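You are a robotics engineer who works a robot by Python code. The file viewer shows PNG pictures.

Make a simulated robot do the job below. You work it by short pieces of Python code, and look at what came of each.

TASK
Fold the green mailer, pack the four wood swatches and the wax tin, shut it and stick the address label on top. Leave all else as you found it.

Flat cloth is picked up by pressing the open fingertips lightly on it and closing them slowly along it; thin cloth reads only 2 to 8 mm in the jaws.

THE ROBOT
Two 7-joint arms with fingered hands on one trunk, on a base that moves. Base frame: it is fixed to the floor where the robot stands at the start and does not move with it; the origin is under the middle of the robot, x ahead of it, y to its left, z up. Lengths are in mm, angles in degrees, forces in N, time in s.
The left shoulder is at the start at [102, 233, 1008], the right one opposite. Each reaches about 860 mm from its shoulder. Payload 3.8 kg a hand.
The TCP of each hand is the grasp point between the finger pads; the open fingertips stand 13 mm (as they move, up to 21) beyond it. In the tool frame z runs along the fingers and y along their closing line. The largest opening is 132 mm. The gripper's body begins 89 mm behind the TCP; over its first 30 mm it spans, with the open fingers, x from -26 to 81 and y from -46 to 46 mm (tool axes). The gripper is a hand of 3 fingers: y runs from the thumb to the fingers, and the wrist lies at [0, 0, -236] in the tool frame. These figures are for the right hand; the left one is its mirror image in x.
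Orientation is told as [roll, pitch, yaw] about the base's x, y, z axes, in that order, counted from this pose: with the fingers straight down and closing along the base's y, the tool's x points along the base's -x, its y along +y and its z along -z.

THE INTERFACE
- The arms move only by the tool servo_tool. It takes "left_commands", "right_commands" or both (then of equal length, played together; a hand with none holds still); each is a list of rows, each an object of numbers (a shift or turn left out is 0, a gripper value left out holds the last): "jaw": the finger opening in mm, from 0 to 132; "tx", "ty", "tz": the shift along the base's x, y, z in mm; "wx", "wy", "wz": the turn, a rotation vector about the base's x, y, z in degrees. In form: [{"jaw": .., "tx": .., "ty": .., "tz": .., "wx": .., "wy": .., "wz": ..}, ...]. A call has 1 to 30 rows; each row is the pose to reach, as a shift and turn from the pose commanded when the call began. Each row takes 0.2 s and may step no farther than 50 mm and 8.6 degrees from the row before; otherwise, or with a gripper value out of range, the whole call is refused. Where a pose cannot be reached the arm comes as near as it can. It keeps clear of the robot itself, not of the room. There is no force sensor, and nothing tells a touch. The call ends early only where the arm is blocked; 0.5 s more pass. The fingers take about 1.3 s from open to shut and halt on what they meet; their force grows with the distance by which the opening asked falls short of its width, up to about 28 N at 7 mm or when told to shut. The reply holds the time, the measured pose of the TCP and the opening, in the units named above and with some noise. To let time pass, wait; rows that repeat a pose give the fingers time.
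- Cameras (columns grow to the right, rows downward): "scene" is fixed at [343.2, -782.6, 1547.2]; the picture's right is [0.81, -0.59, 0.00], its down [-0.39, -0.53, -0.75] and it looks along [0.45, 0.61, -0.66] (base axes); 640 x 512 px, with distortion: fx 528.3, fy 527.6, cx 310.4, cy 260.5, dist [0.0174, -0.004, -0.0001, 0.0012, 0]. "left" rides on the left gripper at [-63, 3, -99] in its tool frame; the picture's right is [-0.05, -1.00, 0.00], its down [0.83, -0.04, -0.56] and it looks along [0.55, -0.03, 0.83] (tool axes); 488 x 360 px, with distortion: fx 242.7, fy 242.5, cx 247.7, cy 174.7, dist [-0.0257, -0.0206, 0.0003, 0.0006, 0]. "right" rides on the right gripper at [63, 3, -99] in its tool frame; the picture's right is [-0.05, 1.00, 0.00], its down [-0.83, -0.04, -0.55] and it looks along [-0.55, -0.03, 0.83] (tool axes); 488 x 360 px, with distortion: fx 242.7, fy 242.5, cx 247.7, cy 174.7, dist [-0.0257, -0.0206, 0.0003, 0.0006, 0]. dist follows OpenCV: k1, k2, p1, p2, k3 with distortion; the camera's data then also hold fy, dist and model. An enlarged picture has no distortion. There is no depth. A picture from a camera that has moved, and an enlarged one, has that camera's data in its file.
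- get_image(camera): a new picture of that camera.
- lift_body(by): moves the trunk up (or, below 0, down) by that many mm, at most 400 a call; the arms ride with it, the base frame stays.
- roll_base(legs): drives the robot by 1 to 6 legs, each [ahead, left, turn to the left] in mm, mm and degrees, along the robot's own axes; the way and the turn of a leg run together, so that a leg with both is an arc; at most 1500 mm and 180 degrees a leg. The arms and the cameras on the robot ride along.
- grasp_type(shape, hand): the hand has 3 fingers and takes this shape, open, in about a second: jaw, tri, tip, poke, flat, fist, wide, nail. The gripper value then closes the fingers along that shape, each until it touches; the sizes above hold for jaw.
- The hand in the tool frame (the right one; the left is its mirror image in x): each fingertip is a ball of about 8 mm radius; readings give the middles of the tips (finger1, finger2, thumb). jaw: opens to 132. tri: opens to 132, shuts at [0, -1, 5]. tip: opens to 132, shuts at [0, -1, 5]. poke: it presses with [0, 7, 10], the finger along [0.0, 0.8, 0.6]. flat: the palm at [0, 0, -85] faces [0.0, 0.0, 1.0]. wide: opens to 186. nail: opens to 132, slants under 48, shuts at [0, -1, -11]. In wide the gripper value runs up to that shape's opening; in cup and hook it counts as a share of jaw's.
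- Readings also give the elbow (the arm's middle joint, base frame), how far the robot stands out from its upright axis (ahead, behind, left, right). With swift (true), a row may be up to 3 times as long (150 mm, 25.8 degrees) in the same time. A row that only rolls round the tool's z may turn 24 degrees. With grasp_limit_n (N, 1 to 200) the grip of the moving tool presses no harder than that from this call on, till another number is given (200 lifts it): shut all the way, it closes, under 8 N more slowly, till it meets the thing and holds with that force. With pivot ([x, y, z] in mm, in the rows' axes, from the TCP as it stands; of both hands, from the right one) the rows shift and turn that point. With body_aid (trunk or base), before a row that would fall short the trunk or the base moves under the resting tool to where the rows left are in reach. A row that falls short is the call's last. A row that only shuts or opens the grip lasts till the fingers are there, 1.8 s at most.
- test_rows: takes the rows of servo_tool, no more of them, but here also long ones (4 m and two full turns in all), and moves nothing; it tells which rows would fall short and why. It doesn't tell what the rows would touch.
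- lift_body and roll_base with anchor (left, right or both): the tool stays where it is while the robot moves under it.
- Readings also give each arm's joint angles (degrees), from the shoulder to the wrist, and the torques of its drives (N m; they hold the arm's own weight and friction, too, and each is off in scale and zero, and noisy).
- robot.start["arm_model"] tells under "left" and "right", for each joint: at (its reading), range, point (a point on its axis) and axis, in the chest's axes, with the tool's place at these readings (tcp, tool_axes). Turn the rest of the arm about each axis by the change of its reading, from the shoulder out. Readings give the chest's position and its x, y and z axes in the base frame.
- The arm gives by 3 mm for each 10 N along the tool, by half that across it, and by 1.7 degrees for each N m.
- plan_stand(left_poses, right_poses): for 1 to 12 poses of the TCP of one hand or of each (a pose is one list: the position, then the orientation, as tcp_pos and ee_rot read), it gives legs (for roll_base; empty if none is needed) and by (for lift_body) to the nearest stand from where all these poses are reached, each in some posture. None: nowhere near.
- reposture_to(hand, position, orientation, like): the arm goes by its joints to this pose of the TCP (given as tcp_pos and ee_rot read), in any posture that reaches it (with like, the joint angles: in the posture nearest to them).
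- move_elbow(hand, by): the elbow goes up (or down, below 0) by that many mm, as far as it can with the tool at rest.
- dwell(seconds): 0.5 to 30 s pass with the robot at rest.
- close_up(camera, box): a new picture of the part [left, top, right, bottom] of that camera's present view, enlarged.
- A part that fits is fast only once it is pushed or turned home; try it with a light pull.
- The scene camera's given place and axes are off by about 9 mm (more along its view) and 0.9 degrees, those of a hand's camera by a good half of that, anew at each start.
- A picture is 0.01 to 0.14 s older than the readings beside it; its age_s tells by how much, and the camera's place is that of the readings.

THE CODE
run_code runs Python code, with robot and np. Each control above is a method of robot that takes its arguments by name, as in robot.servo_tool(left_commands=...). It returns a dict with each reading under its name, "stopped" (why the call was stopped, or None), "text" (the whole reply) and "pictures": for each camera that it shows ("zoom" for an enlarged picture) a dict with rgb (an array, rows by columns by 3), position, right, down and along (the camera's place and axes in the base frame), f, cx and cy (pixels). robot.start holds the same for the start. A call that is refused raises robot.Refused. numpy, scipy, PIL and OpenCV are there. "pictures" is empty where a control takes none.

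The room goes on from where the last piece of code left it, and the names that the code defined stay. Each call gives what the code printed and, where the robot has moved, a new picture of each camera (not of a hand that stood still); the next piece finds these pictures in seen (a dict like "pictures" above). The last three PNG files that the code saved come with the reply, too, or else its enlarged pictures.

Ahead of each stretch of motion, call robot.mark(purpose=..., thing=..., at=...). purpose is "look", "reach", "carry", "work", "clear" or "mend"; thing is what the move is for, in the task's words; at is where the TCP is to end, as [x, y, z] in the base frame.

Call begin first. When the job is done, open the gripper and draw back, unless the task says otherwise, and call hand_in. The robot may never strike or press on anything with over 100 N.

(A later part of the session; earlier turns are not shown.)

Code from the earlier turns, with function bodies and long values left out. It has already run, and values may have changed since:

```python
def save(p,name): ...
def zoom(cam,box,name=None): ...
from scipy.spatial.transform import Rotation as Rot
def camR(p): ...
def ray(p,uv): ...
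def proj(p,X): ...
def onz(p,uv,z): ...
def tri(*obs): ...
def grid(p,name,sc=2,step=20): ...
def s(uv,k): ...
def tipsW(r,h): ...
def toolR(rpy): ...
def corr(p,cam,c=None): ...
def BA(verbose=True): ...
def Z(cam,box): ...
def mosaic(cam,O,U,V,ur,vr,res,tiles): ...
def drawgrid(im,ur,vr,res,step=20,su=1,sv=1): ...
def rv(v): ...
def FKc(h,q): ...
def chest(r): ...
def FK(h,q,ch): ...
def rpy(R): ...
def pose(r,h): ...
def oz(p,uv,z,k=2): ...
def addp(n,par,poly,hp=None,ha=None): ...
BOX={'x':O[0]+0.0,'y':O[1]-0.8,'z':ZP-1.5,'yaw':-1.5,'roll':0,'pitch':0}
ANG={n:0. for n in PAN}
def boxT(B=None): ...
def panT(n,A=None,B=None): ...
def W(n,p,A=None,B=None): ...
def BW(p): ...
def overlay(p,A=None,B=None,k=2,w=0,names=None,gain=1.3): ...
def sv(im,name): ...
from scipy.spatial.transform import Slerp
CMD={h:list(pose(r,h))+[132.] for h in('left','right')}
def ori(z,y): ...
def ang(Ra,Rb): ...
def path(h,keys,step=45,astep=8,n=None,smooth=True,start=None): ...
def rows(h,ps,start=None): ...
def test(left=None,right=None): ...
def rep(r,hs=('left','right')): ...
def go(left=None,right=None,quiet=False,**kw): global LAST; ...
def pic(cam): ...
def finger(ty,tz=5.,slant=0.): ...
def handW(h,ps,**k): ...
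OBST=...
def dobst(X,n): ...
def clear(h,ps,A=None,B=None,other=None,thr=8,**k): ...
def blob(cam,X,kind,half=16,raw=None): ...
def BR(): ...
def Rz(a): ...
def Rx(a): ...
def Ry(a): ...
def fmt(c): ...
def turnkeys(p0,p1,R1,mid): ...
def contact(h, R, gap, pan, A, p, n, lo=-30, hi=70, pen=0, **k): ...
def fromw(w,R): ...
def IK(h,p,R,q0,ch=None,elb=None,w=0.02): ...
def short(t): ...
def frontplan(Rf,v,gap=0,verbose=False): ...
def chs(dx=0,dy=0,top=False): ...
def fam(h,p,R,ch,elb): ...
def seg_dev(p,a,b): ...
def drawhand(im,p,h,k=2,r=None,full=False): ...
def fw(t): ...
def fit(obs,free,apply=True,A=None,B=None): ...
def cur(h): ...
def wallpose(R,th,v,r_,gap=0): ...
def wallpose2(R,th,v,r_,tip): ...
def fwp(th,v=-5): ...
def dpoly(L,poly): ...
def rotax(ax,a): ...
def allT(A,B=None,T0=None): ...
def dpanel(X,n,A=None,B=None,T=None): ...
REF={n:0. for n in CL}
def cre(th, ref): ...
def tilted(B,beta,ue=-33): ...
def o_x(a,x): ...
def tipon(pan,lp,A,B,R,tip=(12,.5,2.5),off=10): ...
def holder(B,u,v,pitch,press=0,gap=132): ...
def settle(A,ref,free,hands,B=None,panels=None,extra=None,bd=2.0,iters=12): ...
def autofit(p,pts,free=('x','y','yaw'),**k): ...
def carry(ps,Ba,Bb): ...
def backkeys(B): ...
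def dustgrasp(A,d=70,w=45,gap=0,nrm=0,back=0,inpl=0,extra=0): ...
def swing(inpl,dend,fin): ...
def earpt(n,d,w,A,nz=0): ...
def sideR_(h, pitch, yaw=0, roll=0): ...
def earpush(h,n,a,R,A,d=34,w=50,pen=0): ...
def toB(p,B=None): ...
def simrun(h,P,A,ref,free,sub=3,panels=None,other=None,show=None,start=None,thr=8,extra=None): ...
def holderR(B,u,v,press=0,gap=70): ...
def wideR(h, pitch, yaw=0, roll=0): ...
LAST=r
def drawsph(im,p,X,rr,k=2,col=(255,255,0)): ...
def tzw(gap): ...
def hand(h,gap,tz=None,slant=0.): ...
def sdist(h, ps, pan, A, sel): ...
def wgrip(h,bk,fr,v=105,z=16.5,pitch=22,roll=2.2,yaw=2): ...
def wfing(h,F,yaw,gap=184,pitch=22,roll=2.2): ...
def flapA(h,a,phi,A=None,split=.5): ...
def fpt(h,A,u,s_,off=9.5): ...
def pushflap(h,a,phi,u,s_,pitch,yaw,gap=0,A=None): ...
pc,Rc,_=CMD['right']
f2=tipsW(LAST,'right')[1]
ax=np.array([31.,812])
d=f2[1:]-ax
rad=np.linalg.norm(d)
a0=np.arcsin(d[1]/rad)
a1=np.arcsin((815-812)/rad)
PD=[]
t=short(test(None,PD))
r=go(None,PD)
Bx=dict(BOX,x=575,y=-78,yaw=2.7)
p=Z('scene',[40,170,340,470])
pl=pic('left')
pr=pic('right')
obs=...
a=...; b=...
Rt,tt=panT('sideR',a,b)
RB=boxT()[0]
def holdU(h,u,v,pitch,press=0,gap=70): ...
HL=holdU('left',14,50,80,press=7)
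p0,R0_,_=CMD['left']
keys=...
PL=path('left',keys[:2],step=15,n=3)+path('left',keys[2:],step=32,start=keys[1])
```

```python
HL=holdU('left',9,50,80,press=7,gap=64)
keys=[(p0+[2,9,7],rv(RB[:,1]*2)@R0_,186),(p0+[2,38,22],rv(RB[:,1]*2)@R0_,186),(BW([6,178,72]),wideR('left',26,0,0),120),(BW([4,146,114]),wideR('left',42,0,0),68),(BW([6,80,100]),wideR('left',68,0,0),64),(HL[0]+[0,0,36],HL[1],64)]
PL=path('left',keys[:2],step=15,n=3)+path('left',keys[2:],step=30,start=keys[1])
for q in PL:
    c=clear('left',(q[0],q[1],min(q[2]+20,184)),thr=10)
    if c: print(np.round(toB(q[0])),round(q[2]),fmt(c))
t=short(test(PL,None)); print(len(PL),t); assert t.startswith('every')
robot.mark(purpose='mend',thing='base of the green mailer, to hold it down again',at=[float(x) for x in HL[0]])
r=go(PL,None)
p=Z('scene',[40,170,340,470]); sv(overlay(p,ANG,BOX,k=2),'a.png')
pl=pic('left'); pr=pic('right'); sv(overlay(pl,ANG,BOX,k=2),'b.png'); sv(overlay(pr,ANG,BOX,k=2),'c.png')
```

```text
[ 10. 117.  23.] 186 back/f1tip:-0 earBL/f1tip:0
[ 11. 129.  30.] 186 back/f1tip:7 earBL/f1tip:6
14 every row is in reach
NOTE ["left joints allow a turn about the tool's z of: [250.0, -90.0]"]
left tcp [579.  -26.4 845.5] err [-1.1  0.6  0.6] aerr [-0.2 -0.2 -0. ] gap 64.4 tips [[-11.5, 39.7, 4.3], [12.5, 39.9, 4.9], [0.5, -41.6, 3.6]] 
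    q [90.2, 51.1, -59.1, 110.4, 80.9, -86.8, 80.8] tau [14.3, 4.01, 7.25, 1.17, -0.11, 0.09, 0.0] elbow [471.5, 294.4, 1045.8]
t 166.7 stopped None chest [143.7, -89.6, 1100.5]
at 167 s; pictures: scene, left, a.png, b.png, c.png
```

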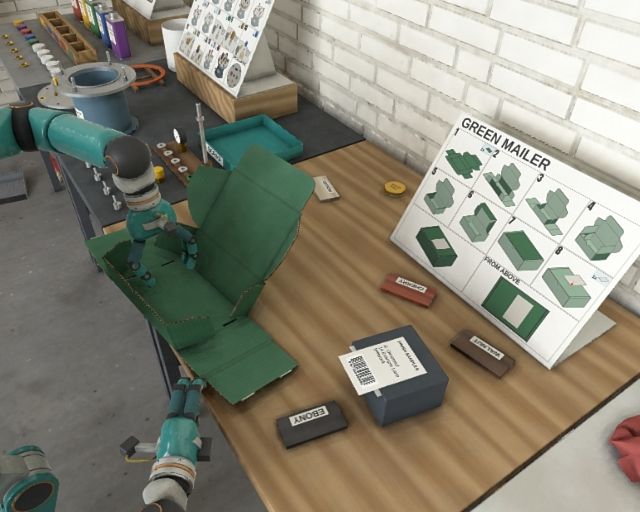

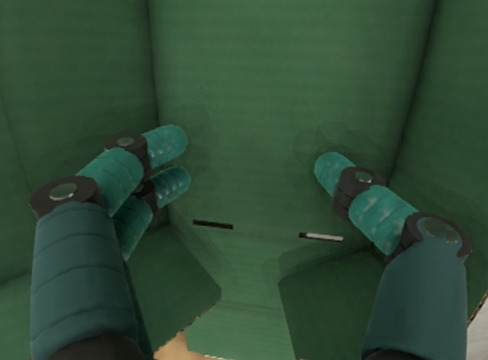

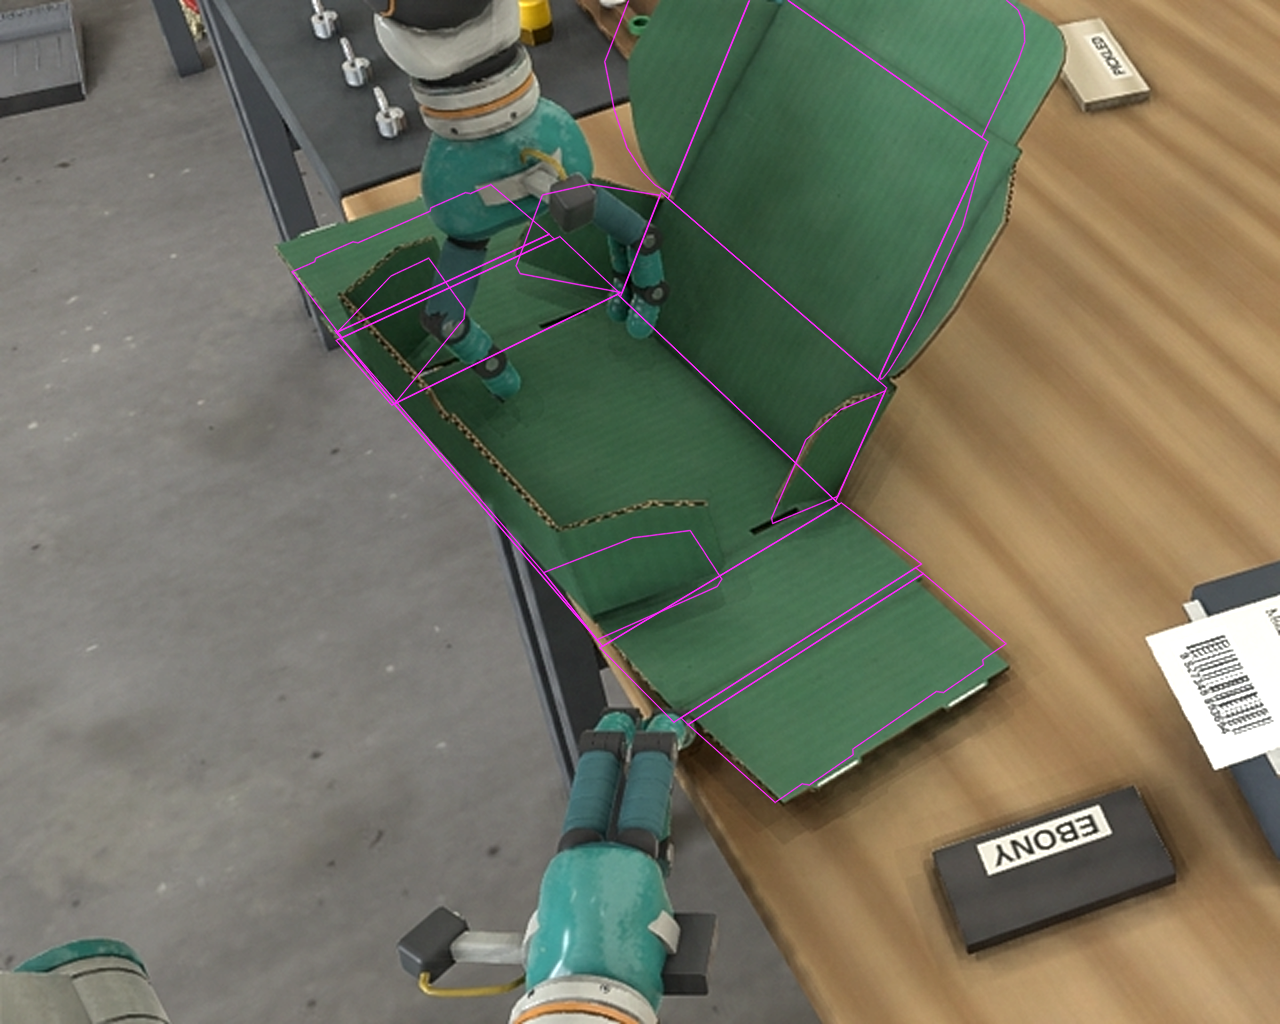

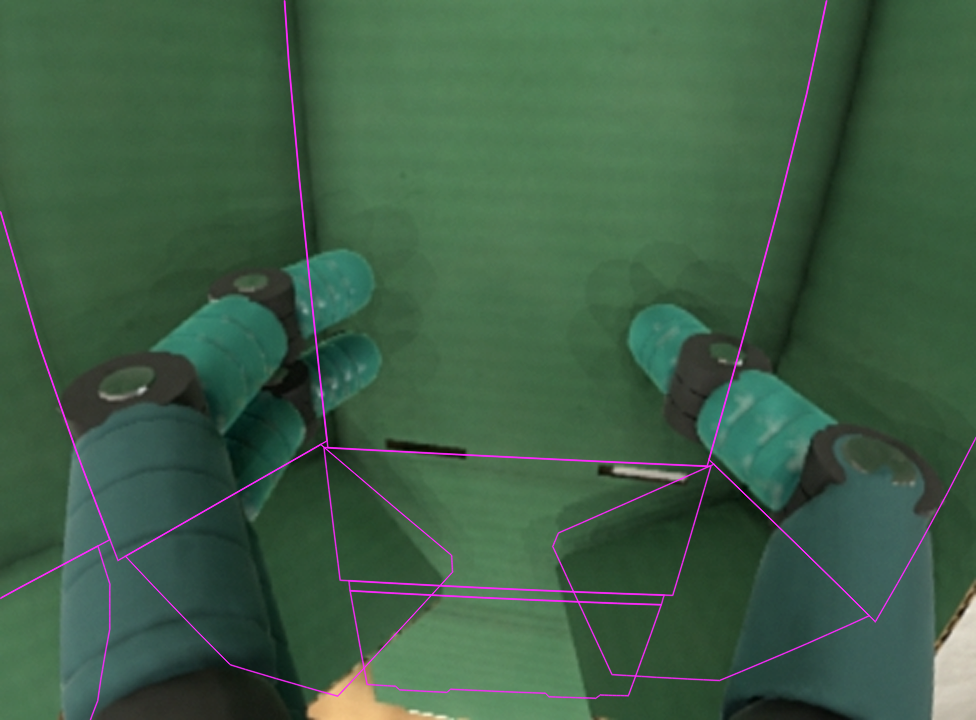

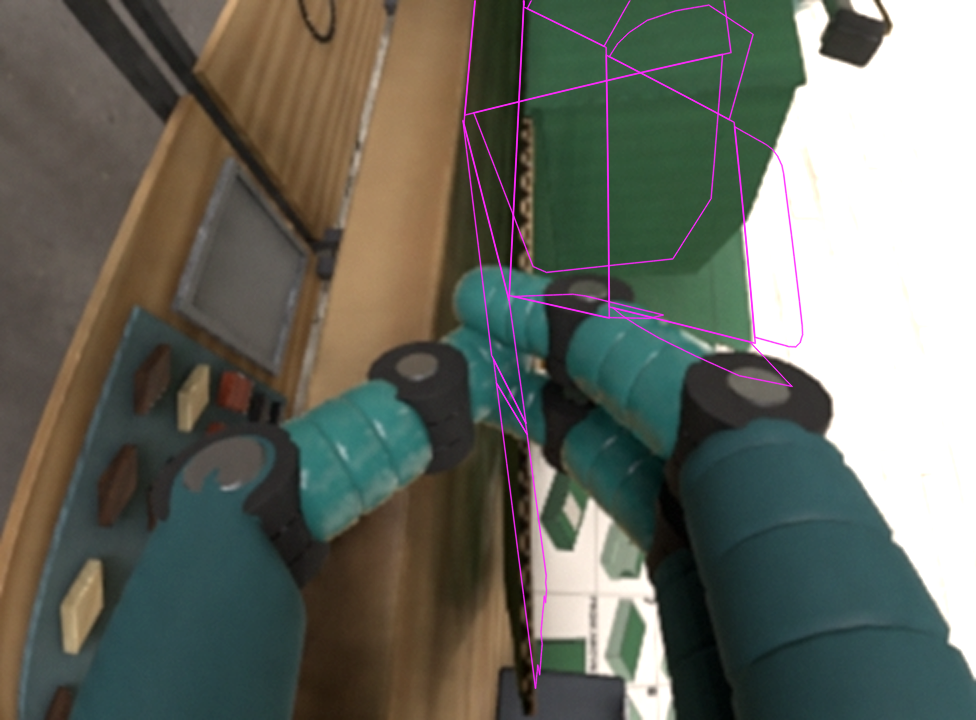

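```python
PL=[(HL[0]+[0,0,d_],HL[1],64) for d_ in(26,16,8,0)]
robot.mark(purpose='mend',thing='press the base of the green mailer flat on the table',at=[float(x) for x in HL[0]])
r=go(PL,None)
p=Z('scene',[40,170,340,470]); sv(overlay(p,ANG,BOX,k=2),'a.png')
pl=pic('left'); pr=pic('right'); sv(overlay(pl,ANG,BOX,k=2),'b.png'); sv(overlay(pr,ANG,BOX,k=2),'c.png')
```

```text
NOTE ["left joints allow a turn about the tool's z of: [250.0, -100.0]"]
left tcp [580.7 -27.9 818.8] err [ 0.6 -0.9  9.9] aerr [-0.4  0.2  0. ] gap 64.2 tips [[-11.5, 39.7, 4.3], [12.3, 40.4, 5.2], [0.4, -41.2, 3.8]] 
    q [88.4, 50.7, -61.6, 109.2, 78.9, -83.6, 79.7] tau [7.05, 2.6, -0.08, -0.29, -0.25, -0.32, -0.02] elbow [467.9, 295.8, 1034.2]
t 167.8 stopped None chest [143.0, -89.8, 1100.4]
at 168 s; pictures: scene, left, a.png, b.png, c.png
```

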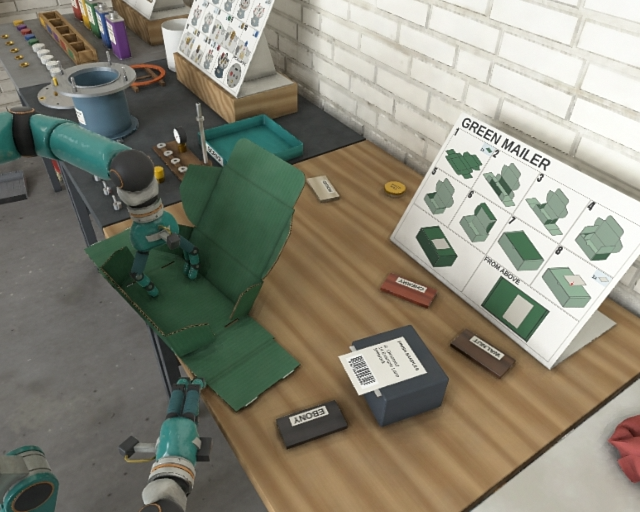

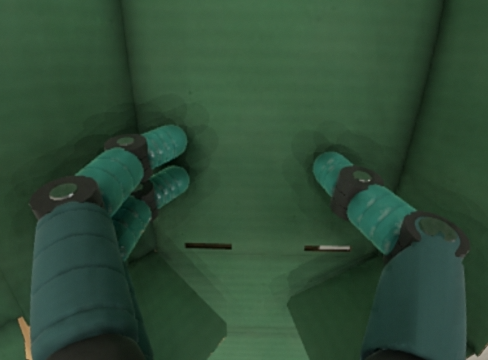

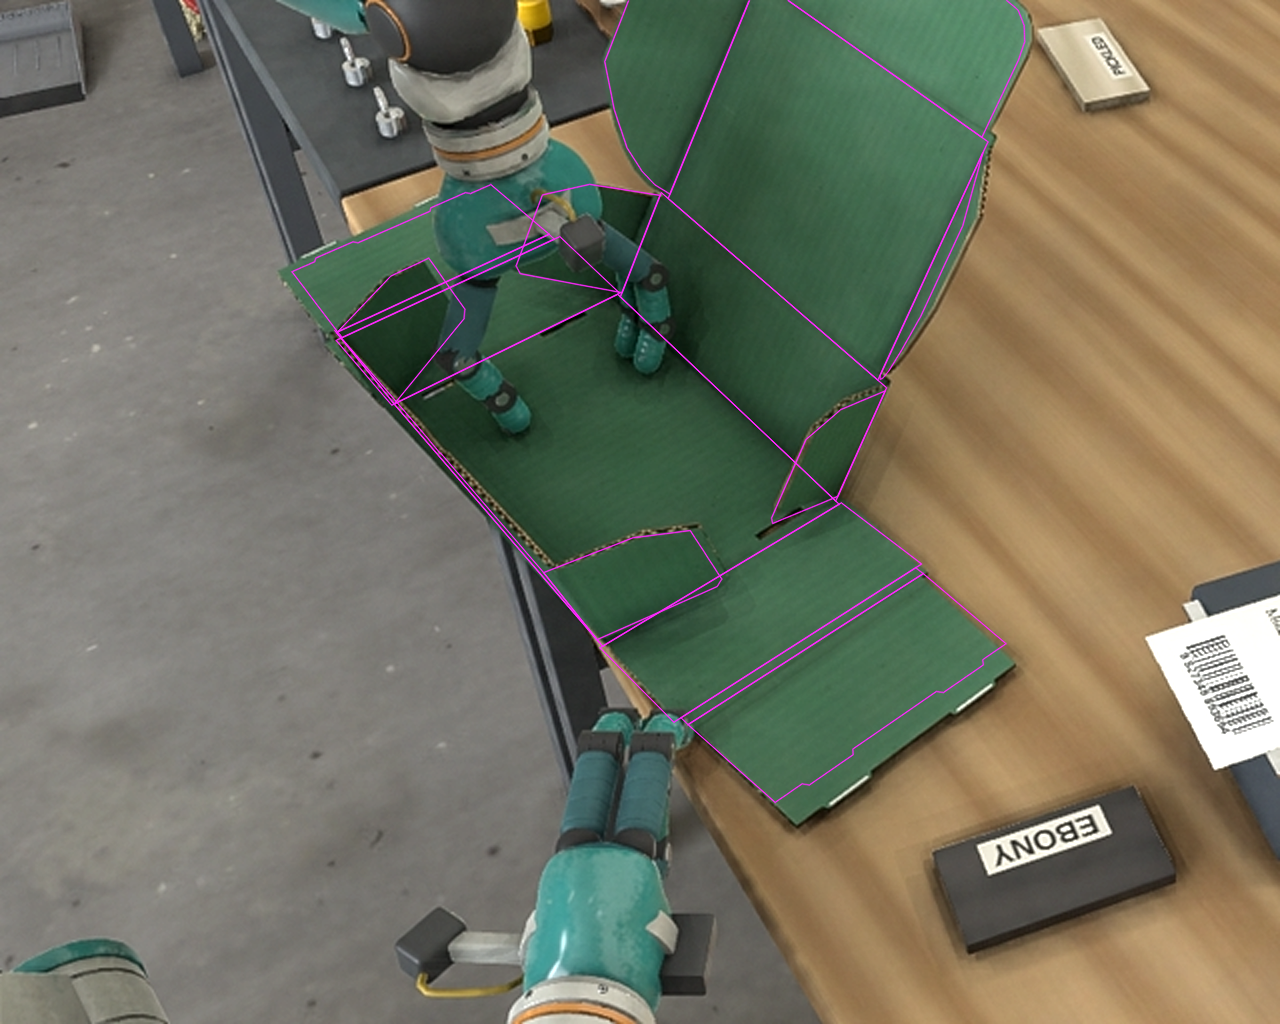

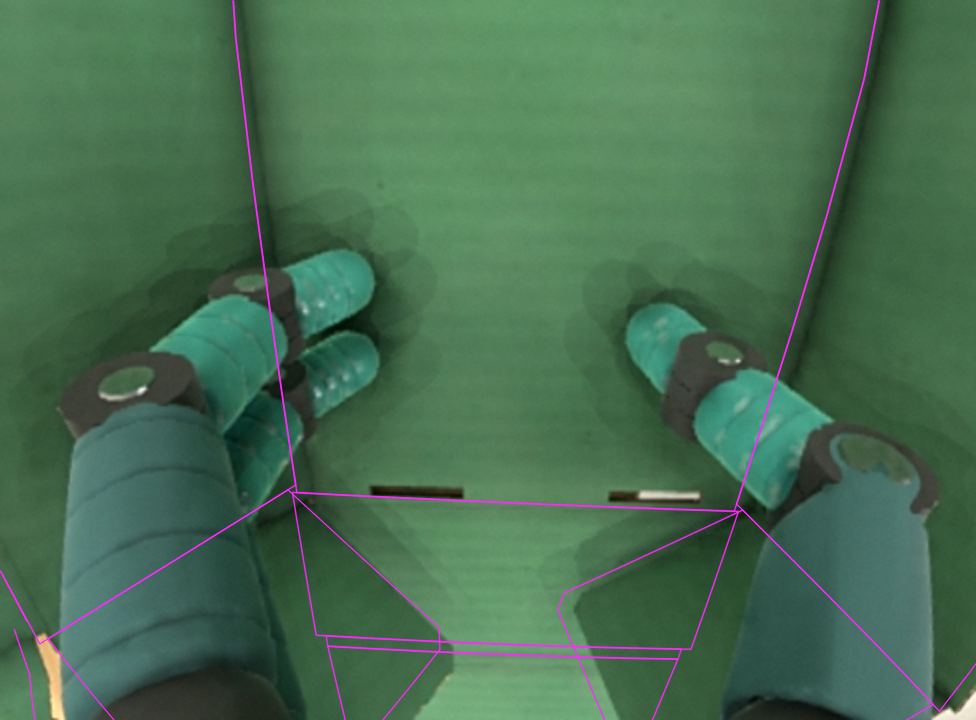

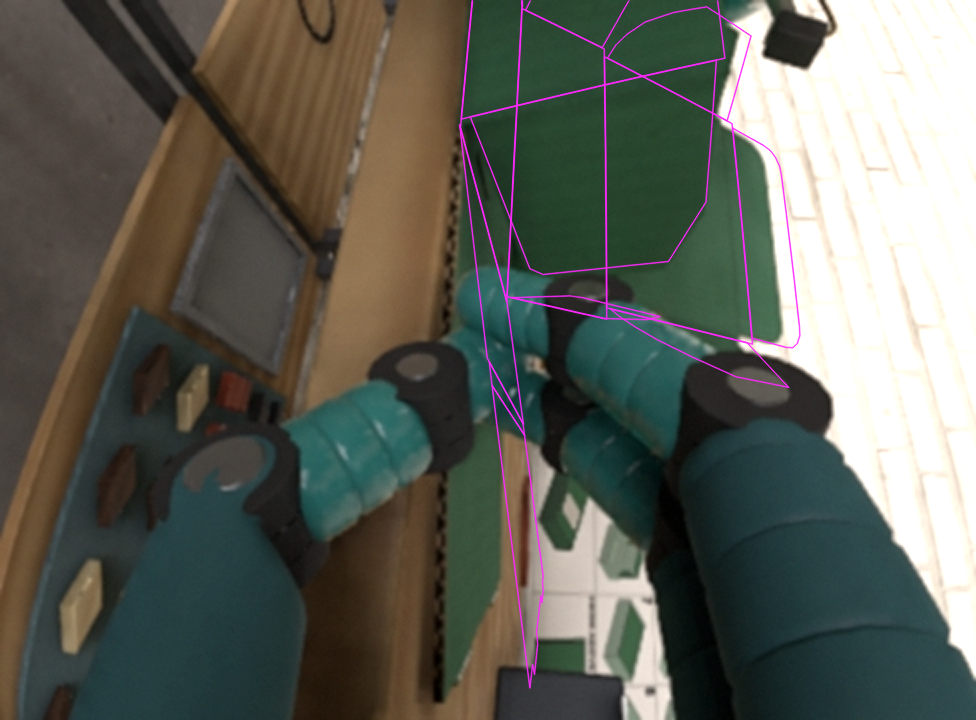

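```python
ANG.update(sideR=1)
obs=[('innerR',[69,-266.3,0],p,s((1016,665),2)),('innerR',[-69,-266.3,0],p,s((797,823),2)),('sideR',[76,-188.5,0],p,s((927,573),2)),
('earFR',[-130,-182,0],p,s((699,525),2)),('earBR',[130,-182,0],p,s((808,433),2)),('front',[-148,-112.3,0],p,s((553,568),2)),('back',[148,-112.3,0],p,s((889,381),2)),
('base',(39.5,-108.8,1.5),p,s((780,524),2)),('lid',[293.5,-104.5,0],p,s((996,135),2)),('innerL',[-69,266.3,0],p,s((280,272),2)),
('base',(39.5,108.8,1.5),pl,s((417,491),2)),('base',(-39.5,108.8,1.5),pl,s((655,496),2))]
a,b=fit(obs,['x','y','yaw','sideR','back','front','lid','earFR','earBR']); RB=boxT()[0]
def rotB(B,dyaw,c):
    C=W('base',c,ANG,B); q=Rz(dyaw)@(np.array([B['x'],B['y'],B['z']])-C)+C
    return dict(B,x=q[0],y=q[1],yaw=B['yaw']+dyaw)
def edge_u(B,v):
    P0=W('base',[0,v,0],ANG,B); e=boxT(B)[0][:,0]
    return (520+0.055*(P0[1]+90)-P0[0])/(e[0]-0.055*e[1])
for dy,cv in((-6,190),(-7,170),(-8,150)):
    Bn=rotB(BOX,dy,[9,cv,0]); print(dy,cv,{k:round(float(v),1) for k,v in Bn.items()},[round(edge_u(Bn,v),1) for v in(-250,-115,50,115,250)])
print([round(edge_u(BOX,v),1) for v in(-250,-115,50,115,250)],np.round(toB(cur('left')[0]),1))
```

```text
{'x': 573.9, 'y': -77.2, 'yaw': 6.1, 'sideR': 1.2, 'back': 57.2, 'front': 76.9, 'lid': -4.0, 'earFR': 70.9, 'earBR': 73.6} res mm [0.4 1.9 1.  0.  0.6 0.4 1.4 0.8 1.1 4.3 1.8 1.6]
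-6 190 {'x': 554.0, 'y': -77.3, 'z': 800.9, 'yaw': 0.1, 'roll': 0.0, 'pitch': 0.0} [np.float64(-47.6), np.float64(-39.9), np.float64(-30.4), np.float64(-26.7), np.float64(-19.0)]
-7 170 {'x': 553.1, 'y': -77.1, 'z': 800.9, 'yaw': -0.9, 'roll': 0.0, 'pitch': 0.0} [np.float64(-42.3), np.float64(-37.0), np.float64(-30.4), np.float64(-27.8), np.float64(-22.5)]
-8 150 {'x': 552.9, 'y': -76.7, 'z': 800.9, 'yaw': -1.9, 'roll': 0.0, 'pitch': 0.0} [np.float64(-37.7), np.float64(-34.7), np.float64(-31.1), np.float64(-29.6), np.float64(-26.6)]
[np.float64(-94.7), np.float64(-72.6), np.float64(-45.7), np.float64(-35.0), np.float64(-13.0)] [12.  48.3 17.9]
at 168 s; pictures: none, as the robot has not moved
```

```python
Bn=rotB(BOX,-7,[9,170,0])
pL,RL,gL=CMD['left']
PL=[(pL+[0,0,2.5],RL,gL),(pL+[0,0,5],RL,gL)]
for t in (.15,.4,.65,.88,1.05):
    Bi=rotB(BOX,-7*t,[9,170,0]); Ra,ta=boxT(BOX); Rb_,tb=boxT(Bi)
    PL.append((Rb_@Ra.T@(pL-ta)+tb+[0,0,5],Rb_@Ra.T@RL,gL))
Bold=dict(BOX); BOX.update(Bn); RB=boxT()[0]
K0,_=pushflap('right',0,0,-57,52,5,70)
pre=(K0[0]-K0[1][:,2]*36+[0,0,-7],K0[1],0.)
pR,RR,_=CMD['right']
PR=path('right',[(pR+[-45,-25,0],Slerp([0,1],Rot.from_matrix([RR,pre[1]]))(.3).as_matrix(),0),pre],n=len(PL))
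for i,q in enumerate(PR): print(np.round(q[0]),fmt(clear('right',q,dict(ANG,sideR=0),Bold if i<3 else Bn,thr=15)))
t=short(test(PL,PR)); print(t); assert t.startswith('every')
robot.mark(purpose='mend',thing='draw the green mailer back so its right flap overhangs the table edge',at=[float(x) for x in PL[-1][0]])
r=go(PL,PR)
p=Z('scene',[40,170,340,470]); sv(overlay(p,ANG,BOX,k=2),'a.png')
pl=pic('left'); pr=pic('right'); sv(overlay(pl,ANG,BOX,k=2),'b.png'); sv(overlay(pr,ANG,BOX,k=2),'c.png')
```

```text
[ 472. -287.  814.] 
[ 456. -298.  814.] 
[ 456. -307.  813.] 
[ 456. -316.  809.] innerR/f2tip:8
[ 456. -324.  803.] innerR/f2tip:8
[ 456. -331.  795.] innerR/f2tip:9
[ 456. -336.  785.] innerR/f2tip:15
every row is in reach
NOTE ["left joints allow a turn about the tool's z of: [240.0, -100.0]", "right joints allow a turn about the tool's z of: [310.0, -80.0]"]
left tcp [567.1 -29.4 819.1] err [ 2.4 -1.5  5.2] aerr [-0.2 -0.2  0.2] gap 64.5 tips [[-11.5, 39.7, 4.3], [11.4, 40.1, 4.5], [0.4, -41.2, 3.8]] 
    q [88.4, 51.0, -61.7, 111.4, 79.5, -83.9, 74.6] tau [9.44, 3.16, 2.87, 1.9, 0.55, -0.45, 0.02] elbow [469.4, 294.0, 1036.5]
right tcp [ 457.2 -334.2  783.6] err [ 1.5  1.7 -1.2] aerr [-0.1  0.1  0.2] gap 0.1 tips [[12.4, 1.0, 2.7], [-12.3, -0.3, 2.8], [-0.6, 0.2, 1.2]] 
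    q [-23.1, 6.1, 7.8, 130.8, 101.3, -26.9, -89.7] tau [-3.95, 2.47, 1.12, 6.37, 0.33, 0.07, 0.04] elbow [-59.6, -367.1, 853.9]
t 169.7 stopped None chest [144.3, -91.0, 1099.9]
at 170 s; pictures: scene, right, left, a.png, b.png, c.png
```

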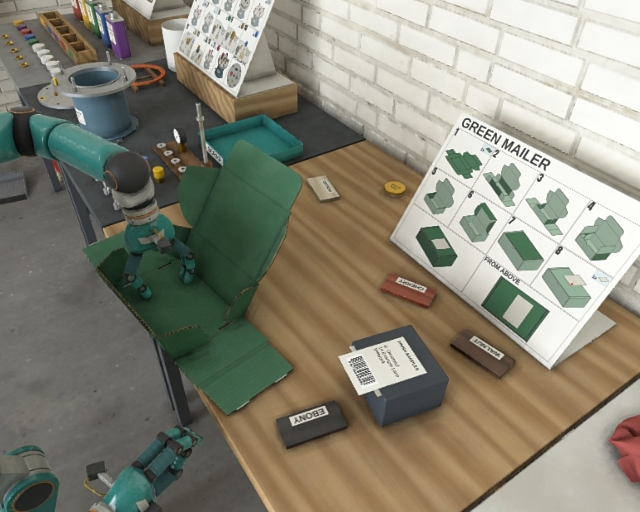

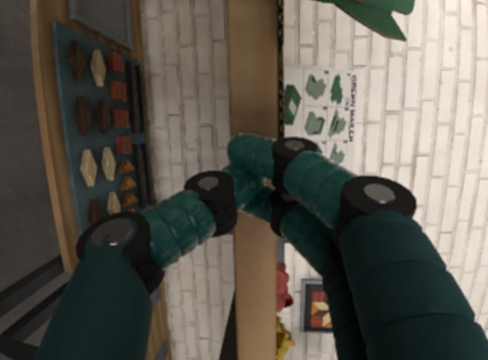

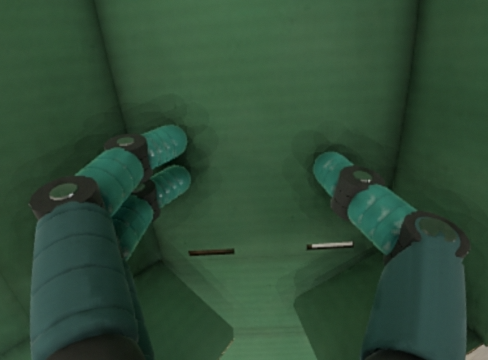

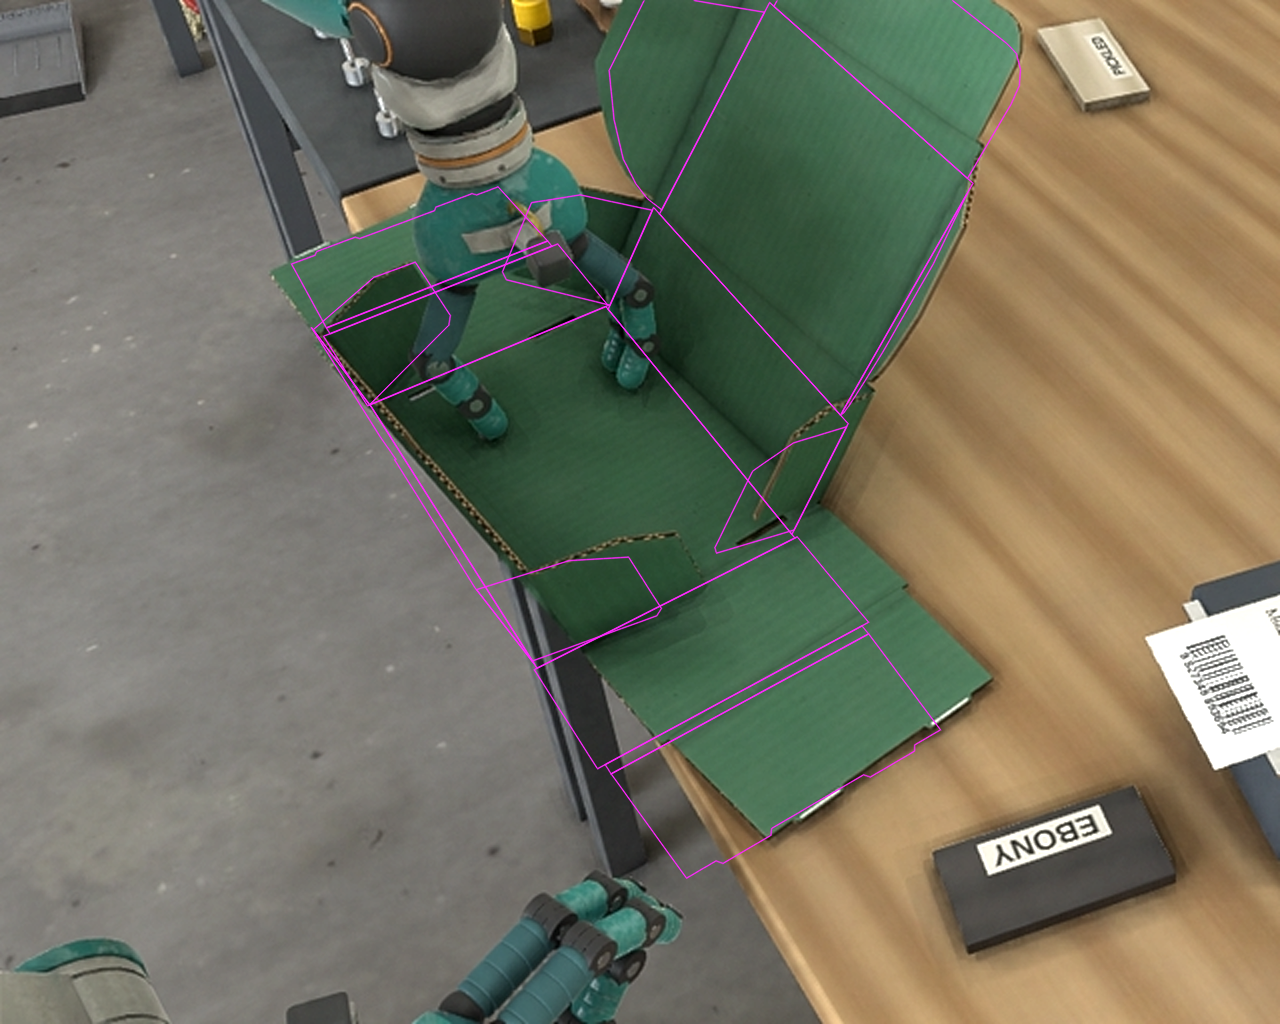

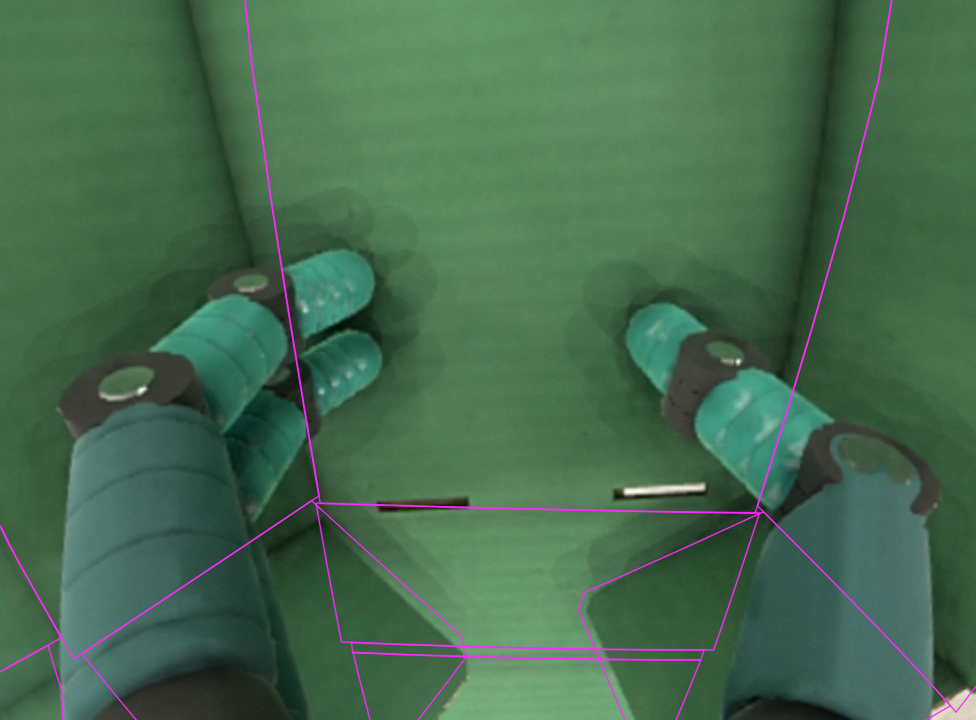

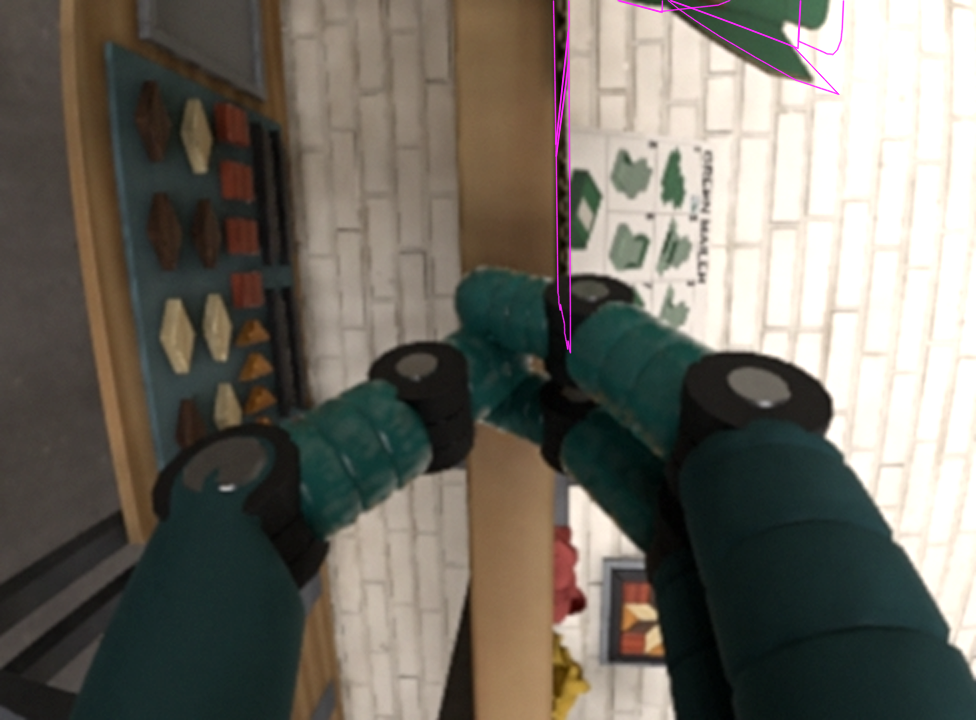

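```python
BOX.update(Bold)
obs=[('innerR',[69,-266.3,0],p,s((993,681),2)),('innerR',[-69,-266.3,0],p,s((767,836),2)),('sideR',[76,-188.5,0],p,s((908,585),2)),
('earFR',[-130,-182,0],p,s((677,535),2)),('earBR',[130,-182,0],p,s((792,441),2)),('front',[-148,-112.3,0],p,s((530,573),2)),('back',[148,-112.3,0],p,s((873,389),2)),
('base',(39.5,-108.8,1.5),p,s((762,531),2)),('lid',[293.5,-104.5,0],p,s((984,146),2)),('innerL',[-69,266.3,0],p,s((271,274),2)),
('base',(39.5,108.8,1.5),pl,s((423,503),2)),('base',(-39.5,108.8,1.5),pl,s((660,490),2))]
a,b=fit(obs,['x','y','yaw','back','front','lid','earFR','earBR']); RB=boxT()[0]
print([round(float(edge_u(BOX,v)),1) for v in(-250,-175,-115,50,115,250)])
Rp=rv(RB[:,1]*9)@wideR('left',88,0,0)
pc_,nm=contact('left',Rp,50,'front',ANG,BW([-42,-72,22]),RB[:,0])
print(np.round(toB(pc_),1),nm,fmt(clear('left',(pc_,Rp,50),thr=20)))
```

```text
{'x': 564.7, 'y': -75.9, 'yaw': 5.0, 'back': 56.1, 'front': 77.7, 'lid': -2.9, 'earFR': 70.5, 'earBR': 72.9} res mm [1.1 2.  1.2 0.5 0.3 0.4 1.4 0.3 0.7 2.9 1.1 0.8]
[-80.1, -69.4, -60.8, -37.2, -27.9, -8.6]
[-33.5 -72.   22. ] th.7 base/f2tip:2 front/th.7:-0 table/f2tip:4
at 170 s; pictures: none, as the robot has not moved
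```

```python
pL,RL,gL=CMD['left']
Bn=rotB(BOX,-6.2,[20,150,0])
pc_=pc_+[0,0,4]
PL=path('left',[(pL+[0,-3,16],RL,56),(pc_+RB[:,0]*12,Rp,50)],step=40)
PL+=[(pc_-RB[:,0]*d_,Rp,50) for d_ in(0,10,20,30)]
Bold=dict(BOX); BOX.update(Bn); RB=boxT()[0]
HL=holdU('left',14,50,82,press=7,gap=56)
PL+=path('left',[(PL[-1][0]+RB[:,0]*26+RB[:,1]*15,Rp,52),(HL[0]+[0,0,20],HL[1],56)],step=40,start=PL[-1])+[(HL[0]+[0,0,9],HL[1],56),HL]
for i,q in enumerate(PL): print(np.round(q[0]),fmt(clear('left',q,ANG,Bold if i<7 else Bn,thr=6)))
t=short(test(PL,None)); print(t); assert t.startswith('every')
robot.mark(purpose='mend',thing='swing the green mailer back so its right flap overhangs, then hold its base',at=[float(x) for x in PL[-1][0]])
r=go(PL,None)
p=Z('scene',[40,170,340,470]); sv(overlay(p,ANG,BOX,k=2),'a.png')
pl=pic('left'); pr=pic('right'); sv(overlay(pl,ANG,BOX,k=2),'b.png'); sv(overlay(pr,ANG,BOX,k=2),'c.png')
```

```text
[565. -35. 830.] 
[563. -50. 830.] 
[560. -74. 829.] 
[ 555. -108.  829.] 
[ 550. -150.  827.] base/f2tip:6
[ 538. -151.  827.] base/f2tip:6 front/th.7:1
[ 528. -151.  827.] base/f2tip:6 front/th.6:-7
[ 518. -152.  827.] base/f2tip:6 front/th.7:5
[ 508. -153.  827.] base/f2tip:6 front/th.7:-3
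[ 537. -134.  827.] base/f2tip:6
[ 551. -107.  827.] 
[560. -70. 828.] 
[564. -25. 829.] 
[564. -25. 818.] base/thtip:1 table/thtip:4
[564. -25. 809.] base/thtip:-8 table/thtip:-5
every row is in reach
NOTE ["left joints allow a turn about the tool's z of: [250.0, -100.0]"]
left tcp [563.4 -25.1 817.7] err [-0.1 -0.5  8.9] aerr [-0.   0.  -0.4] gap 56.2 tips [[-12.1, 35.5, 4.7], [12.8, 36.5, 4.9], [-0.1, -36.8, 2.9]] 
    q [89.5, 50.8, -63.1, 111.8, 79.5, -85.3, 76.9] tau [7.38, 2.38, 0.72, -0.2, -0.23, 0.32, 0.06] elbow [474.3, 293.7, 1035.2]
t 173.3 stopped None chest [144.1, -90.4, 1100.7]
at 173 s; pictures: scene, left, a.png, b.png, c.png
```

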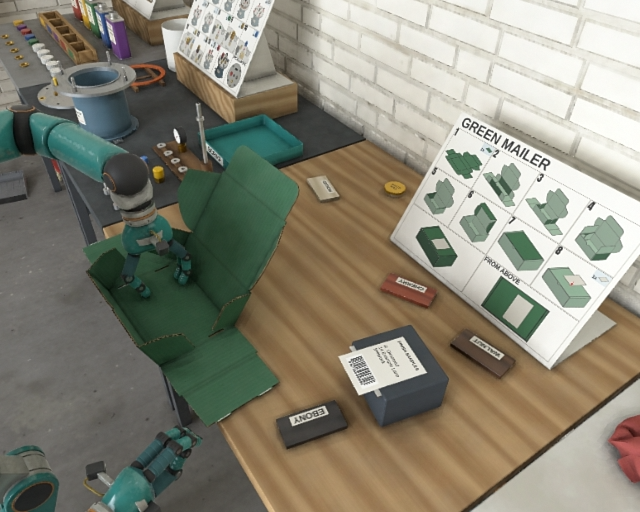

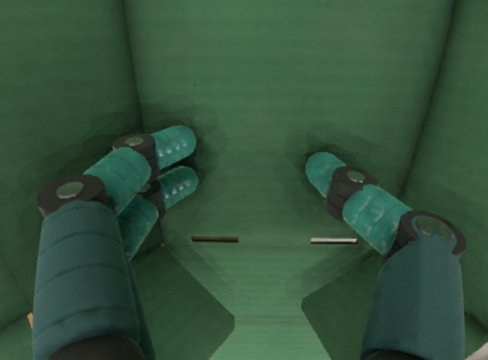

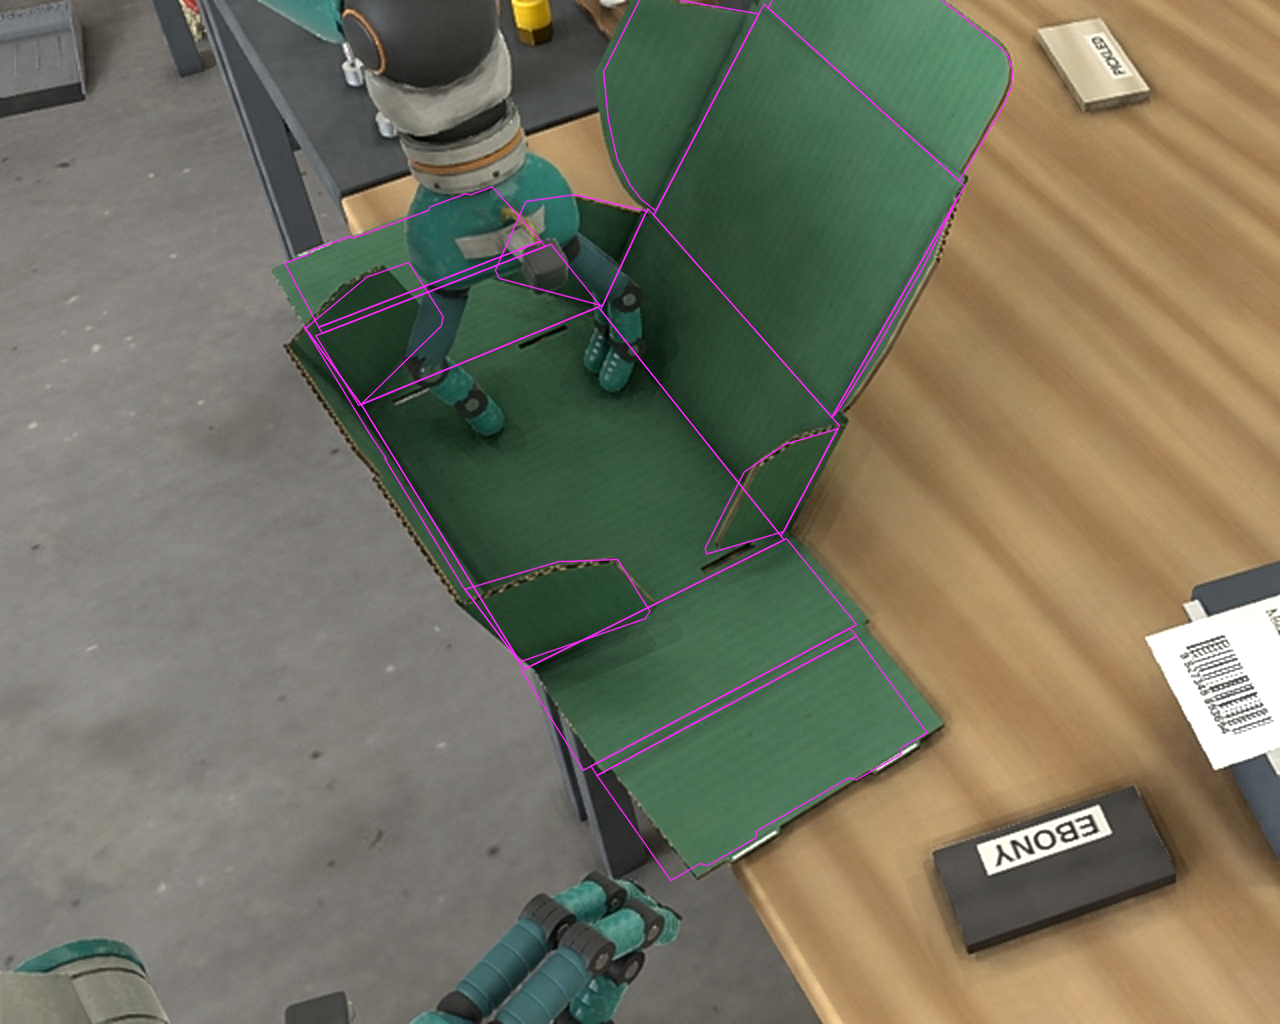

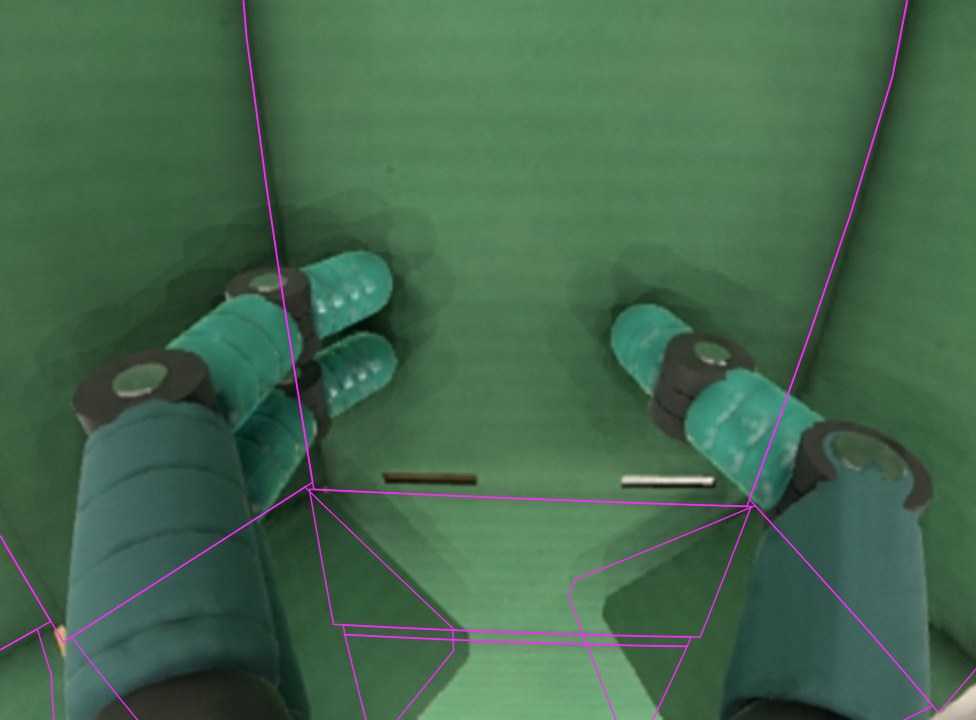

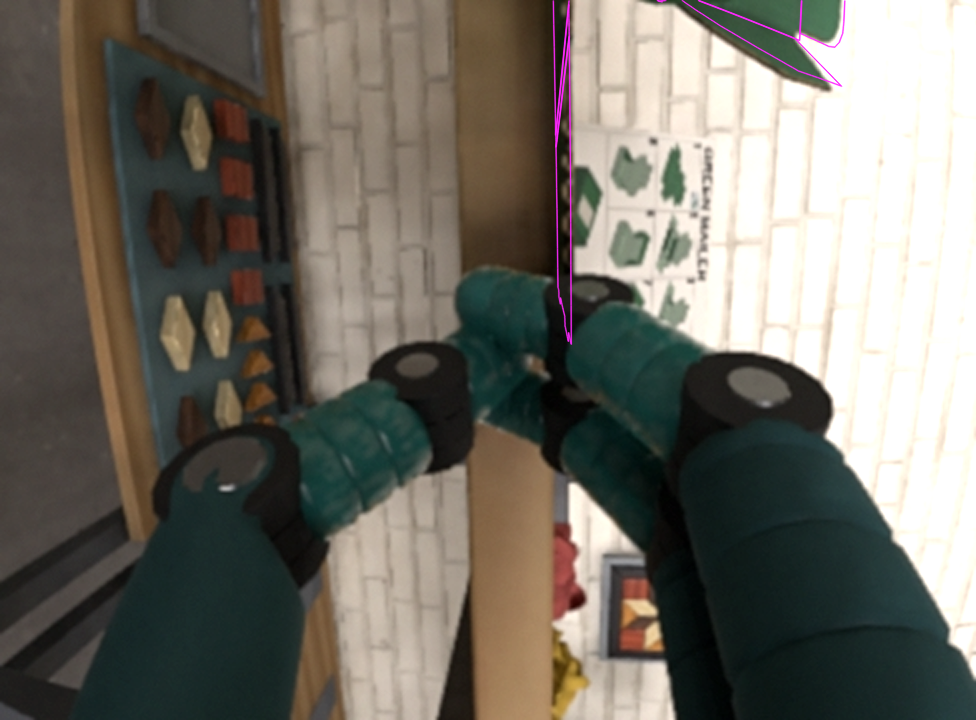

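```python
obs=[('innerR',[69,-266.3,0],p,s((944,727),2)),('innerR',[-69,-266.3,0],p,s((696,877),2)),('sideR',[76,-188.5,0],p,s((869,621),2)),
('earFR',[-130,-182,0],p,s((617,563),2)),('earBR',[130,-182,0],p,s((748,472),2)),('front',[-148,-112.3,0],p,s((461,603),2)),('back',[148,-112.3,0],p,s((846,420),2)),
('base',(39.5,-108.8,1.5),p,s((727,557),2)),('lid',[293.5,-104.5,0],p,s((967,178),2)),('innerL',[-69,266.3,0],p,s((273,271),2)),('front',[-148,112.3,0],p,s((287,346),2)),
('base',(39.5,108.8,1.5),pl,s((430,479),2)),('base',(-39.5,108.8,1.5),pl,s((668,482),2))]
a,b=fit(obs,['x','y','yaw','back','front','lid','earFR','earBR']); RB=boxT()[0]
print([round(float(edge_u(BOX,v)),1) for v in(-250,-175,-115,50,115,250)])
ANG.update(sideR=0); REF.update(back=60,front=69,earFR=70.5,earBR=73,sideR=0)
def roll2(h,a,phi,u,s_,zt,A=None,yaw=0,pen=0,split=.5,tout=0):
    # fingers on the inner wall at s_, thumb on the outer wall at height zt
    A=flapA(h,a,phi,A,split); S='L' if h=='left' else 'R'; sg=1 if h=='left' else -1
    F=toB(fpt(h,A,u,s_,9.5-pen)); T=toB(W('side'+S,[u,sg*(115.5+zt),-9.5-tout],A))
    d=F-T; L=np.linalg.norm(d); pitch=np.degrees(np.arctan2(-sg*d[1],d[2]))
    R=sideR_(h,pitch,yaw); gap=L-16.5
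    return (BW((F+T)/2)-R[:,2]*4.5,R,float(gap)),pitch
sched=[(0,0,-61,50,5,72),(10,7,-59,50,5,66),(20,15,-55,50,5,58),(35,20,-51,50,5,46),(52,25,-47,51,7,32),(70,32,-44,52,12,16),(86,42,-42,52,20,4)]
K=[]
for x in sched:
    ps,nm=pushflap('right',*x); K.append(ps); print(x,np.round(toB(ps[0]),1),nm,fmt(clear('right',ps,flapA('right',x[0],x[1]),thr=10,other=HL)))
for x in [(90,55,-42,52,50),(90,70,-42,52,45),(90,100,-42,52,40),(90,135,-42,52,32),(90,160,-42,52,25),(90,180,-42,52,21)]:
    ps,pt=roll2('right',*x); print(x,np.round(toB(ps[0]),1),round(ps[2]),round(pt),fmt(clear('right',ps,flapA('right',x[0],x[1],dict(ANG,back=85,front=85,earFR=90,earBR=90)),thr=8,other=HL)))
```

```text
{'x': 548.4, 'y': -77.8, 'yaw': 0.9, 'back': 57.6, 'front': 71.2, 'lid': -5.4, 'earFR': 69.0, 'earBR': 73.8} res mm [1.4 0.6 1.1 1.2 0.7 0.4 2.2 0.6 0.8 1.8 0.9 1.3 0.9]
[-45.3, -40.0, -35.8, -24.2, -19.6, -10.1]
(0, 0, -61, 50, 5, 72) [ -63.8 -245.9  -11.7] f2.2 innerR/f2.2:-0 table/f2tip:4
(10, 7, -59, 50, 5, 66) [ -61.7 -246.8   15.7] f1.1 innerR/f1.1:-0
(20, 15, -55, 50, 5, 58) [ -57.5 -241.6   43.8] f1tip innerR/f1tip:-0
(35, 20, -51, 50, 5, 46) [ -53.1 -224.6   77.9] f1tip innerR/f1tip:-0
(52, 25, -47, 51, 7, 32) [ -48.6 -192.3  110. ] f1tip innerR/f1tip:-0
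(70, 32, -44, 52, 12, 16) [ -44.8 -145.2  129.2] f1tip innerR/f1tip:-0
(86, 42, -42, 52, 20, 4) [-42.2 -97.4 127.2] f1tip innerR/f1tip:-0
(90, 55, -42, 52, 50) [ -42.  -103.8   85.9] 66 37 earFR/thtip:2 sideR/thtip:-1 innerR/f2tip:-1
(90, 70, -42, 52, 45) [-42.  -98.8  78.2] 68 44 earFR/thtip:2 sideR/thtip:-1 innerR/f1tip:-1
(90, 100, -42, 52, 40) [-42.  -93.5  62.7] 61 61 earFR/thtip:2 sideR/thtip:-1 innerR/f1tip:-1
(90, 135, -42, 52, 32) [-42.  -96.5  43.1] 44 77 earFR/thtip:2 sideR/thtip:-1 innerR/f1tip:-1
(90, 160, -42, 52, 25) [ -42.  -104.1   31.2] 26 85 earFR/th.1:2 sideR/th.1:-1 innerR/f2tip:-1
(90, 180, -42, 52, 21) [ -42.  -112.2   25.5] 9 90 earFR/th.3:1 sideR/th.3:-2 innerR/f1.1:-2
at 173 s; pictures: none, as the robot has not moved
```

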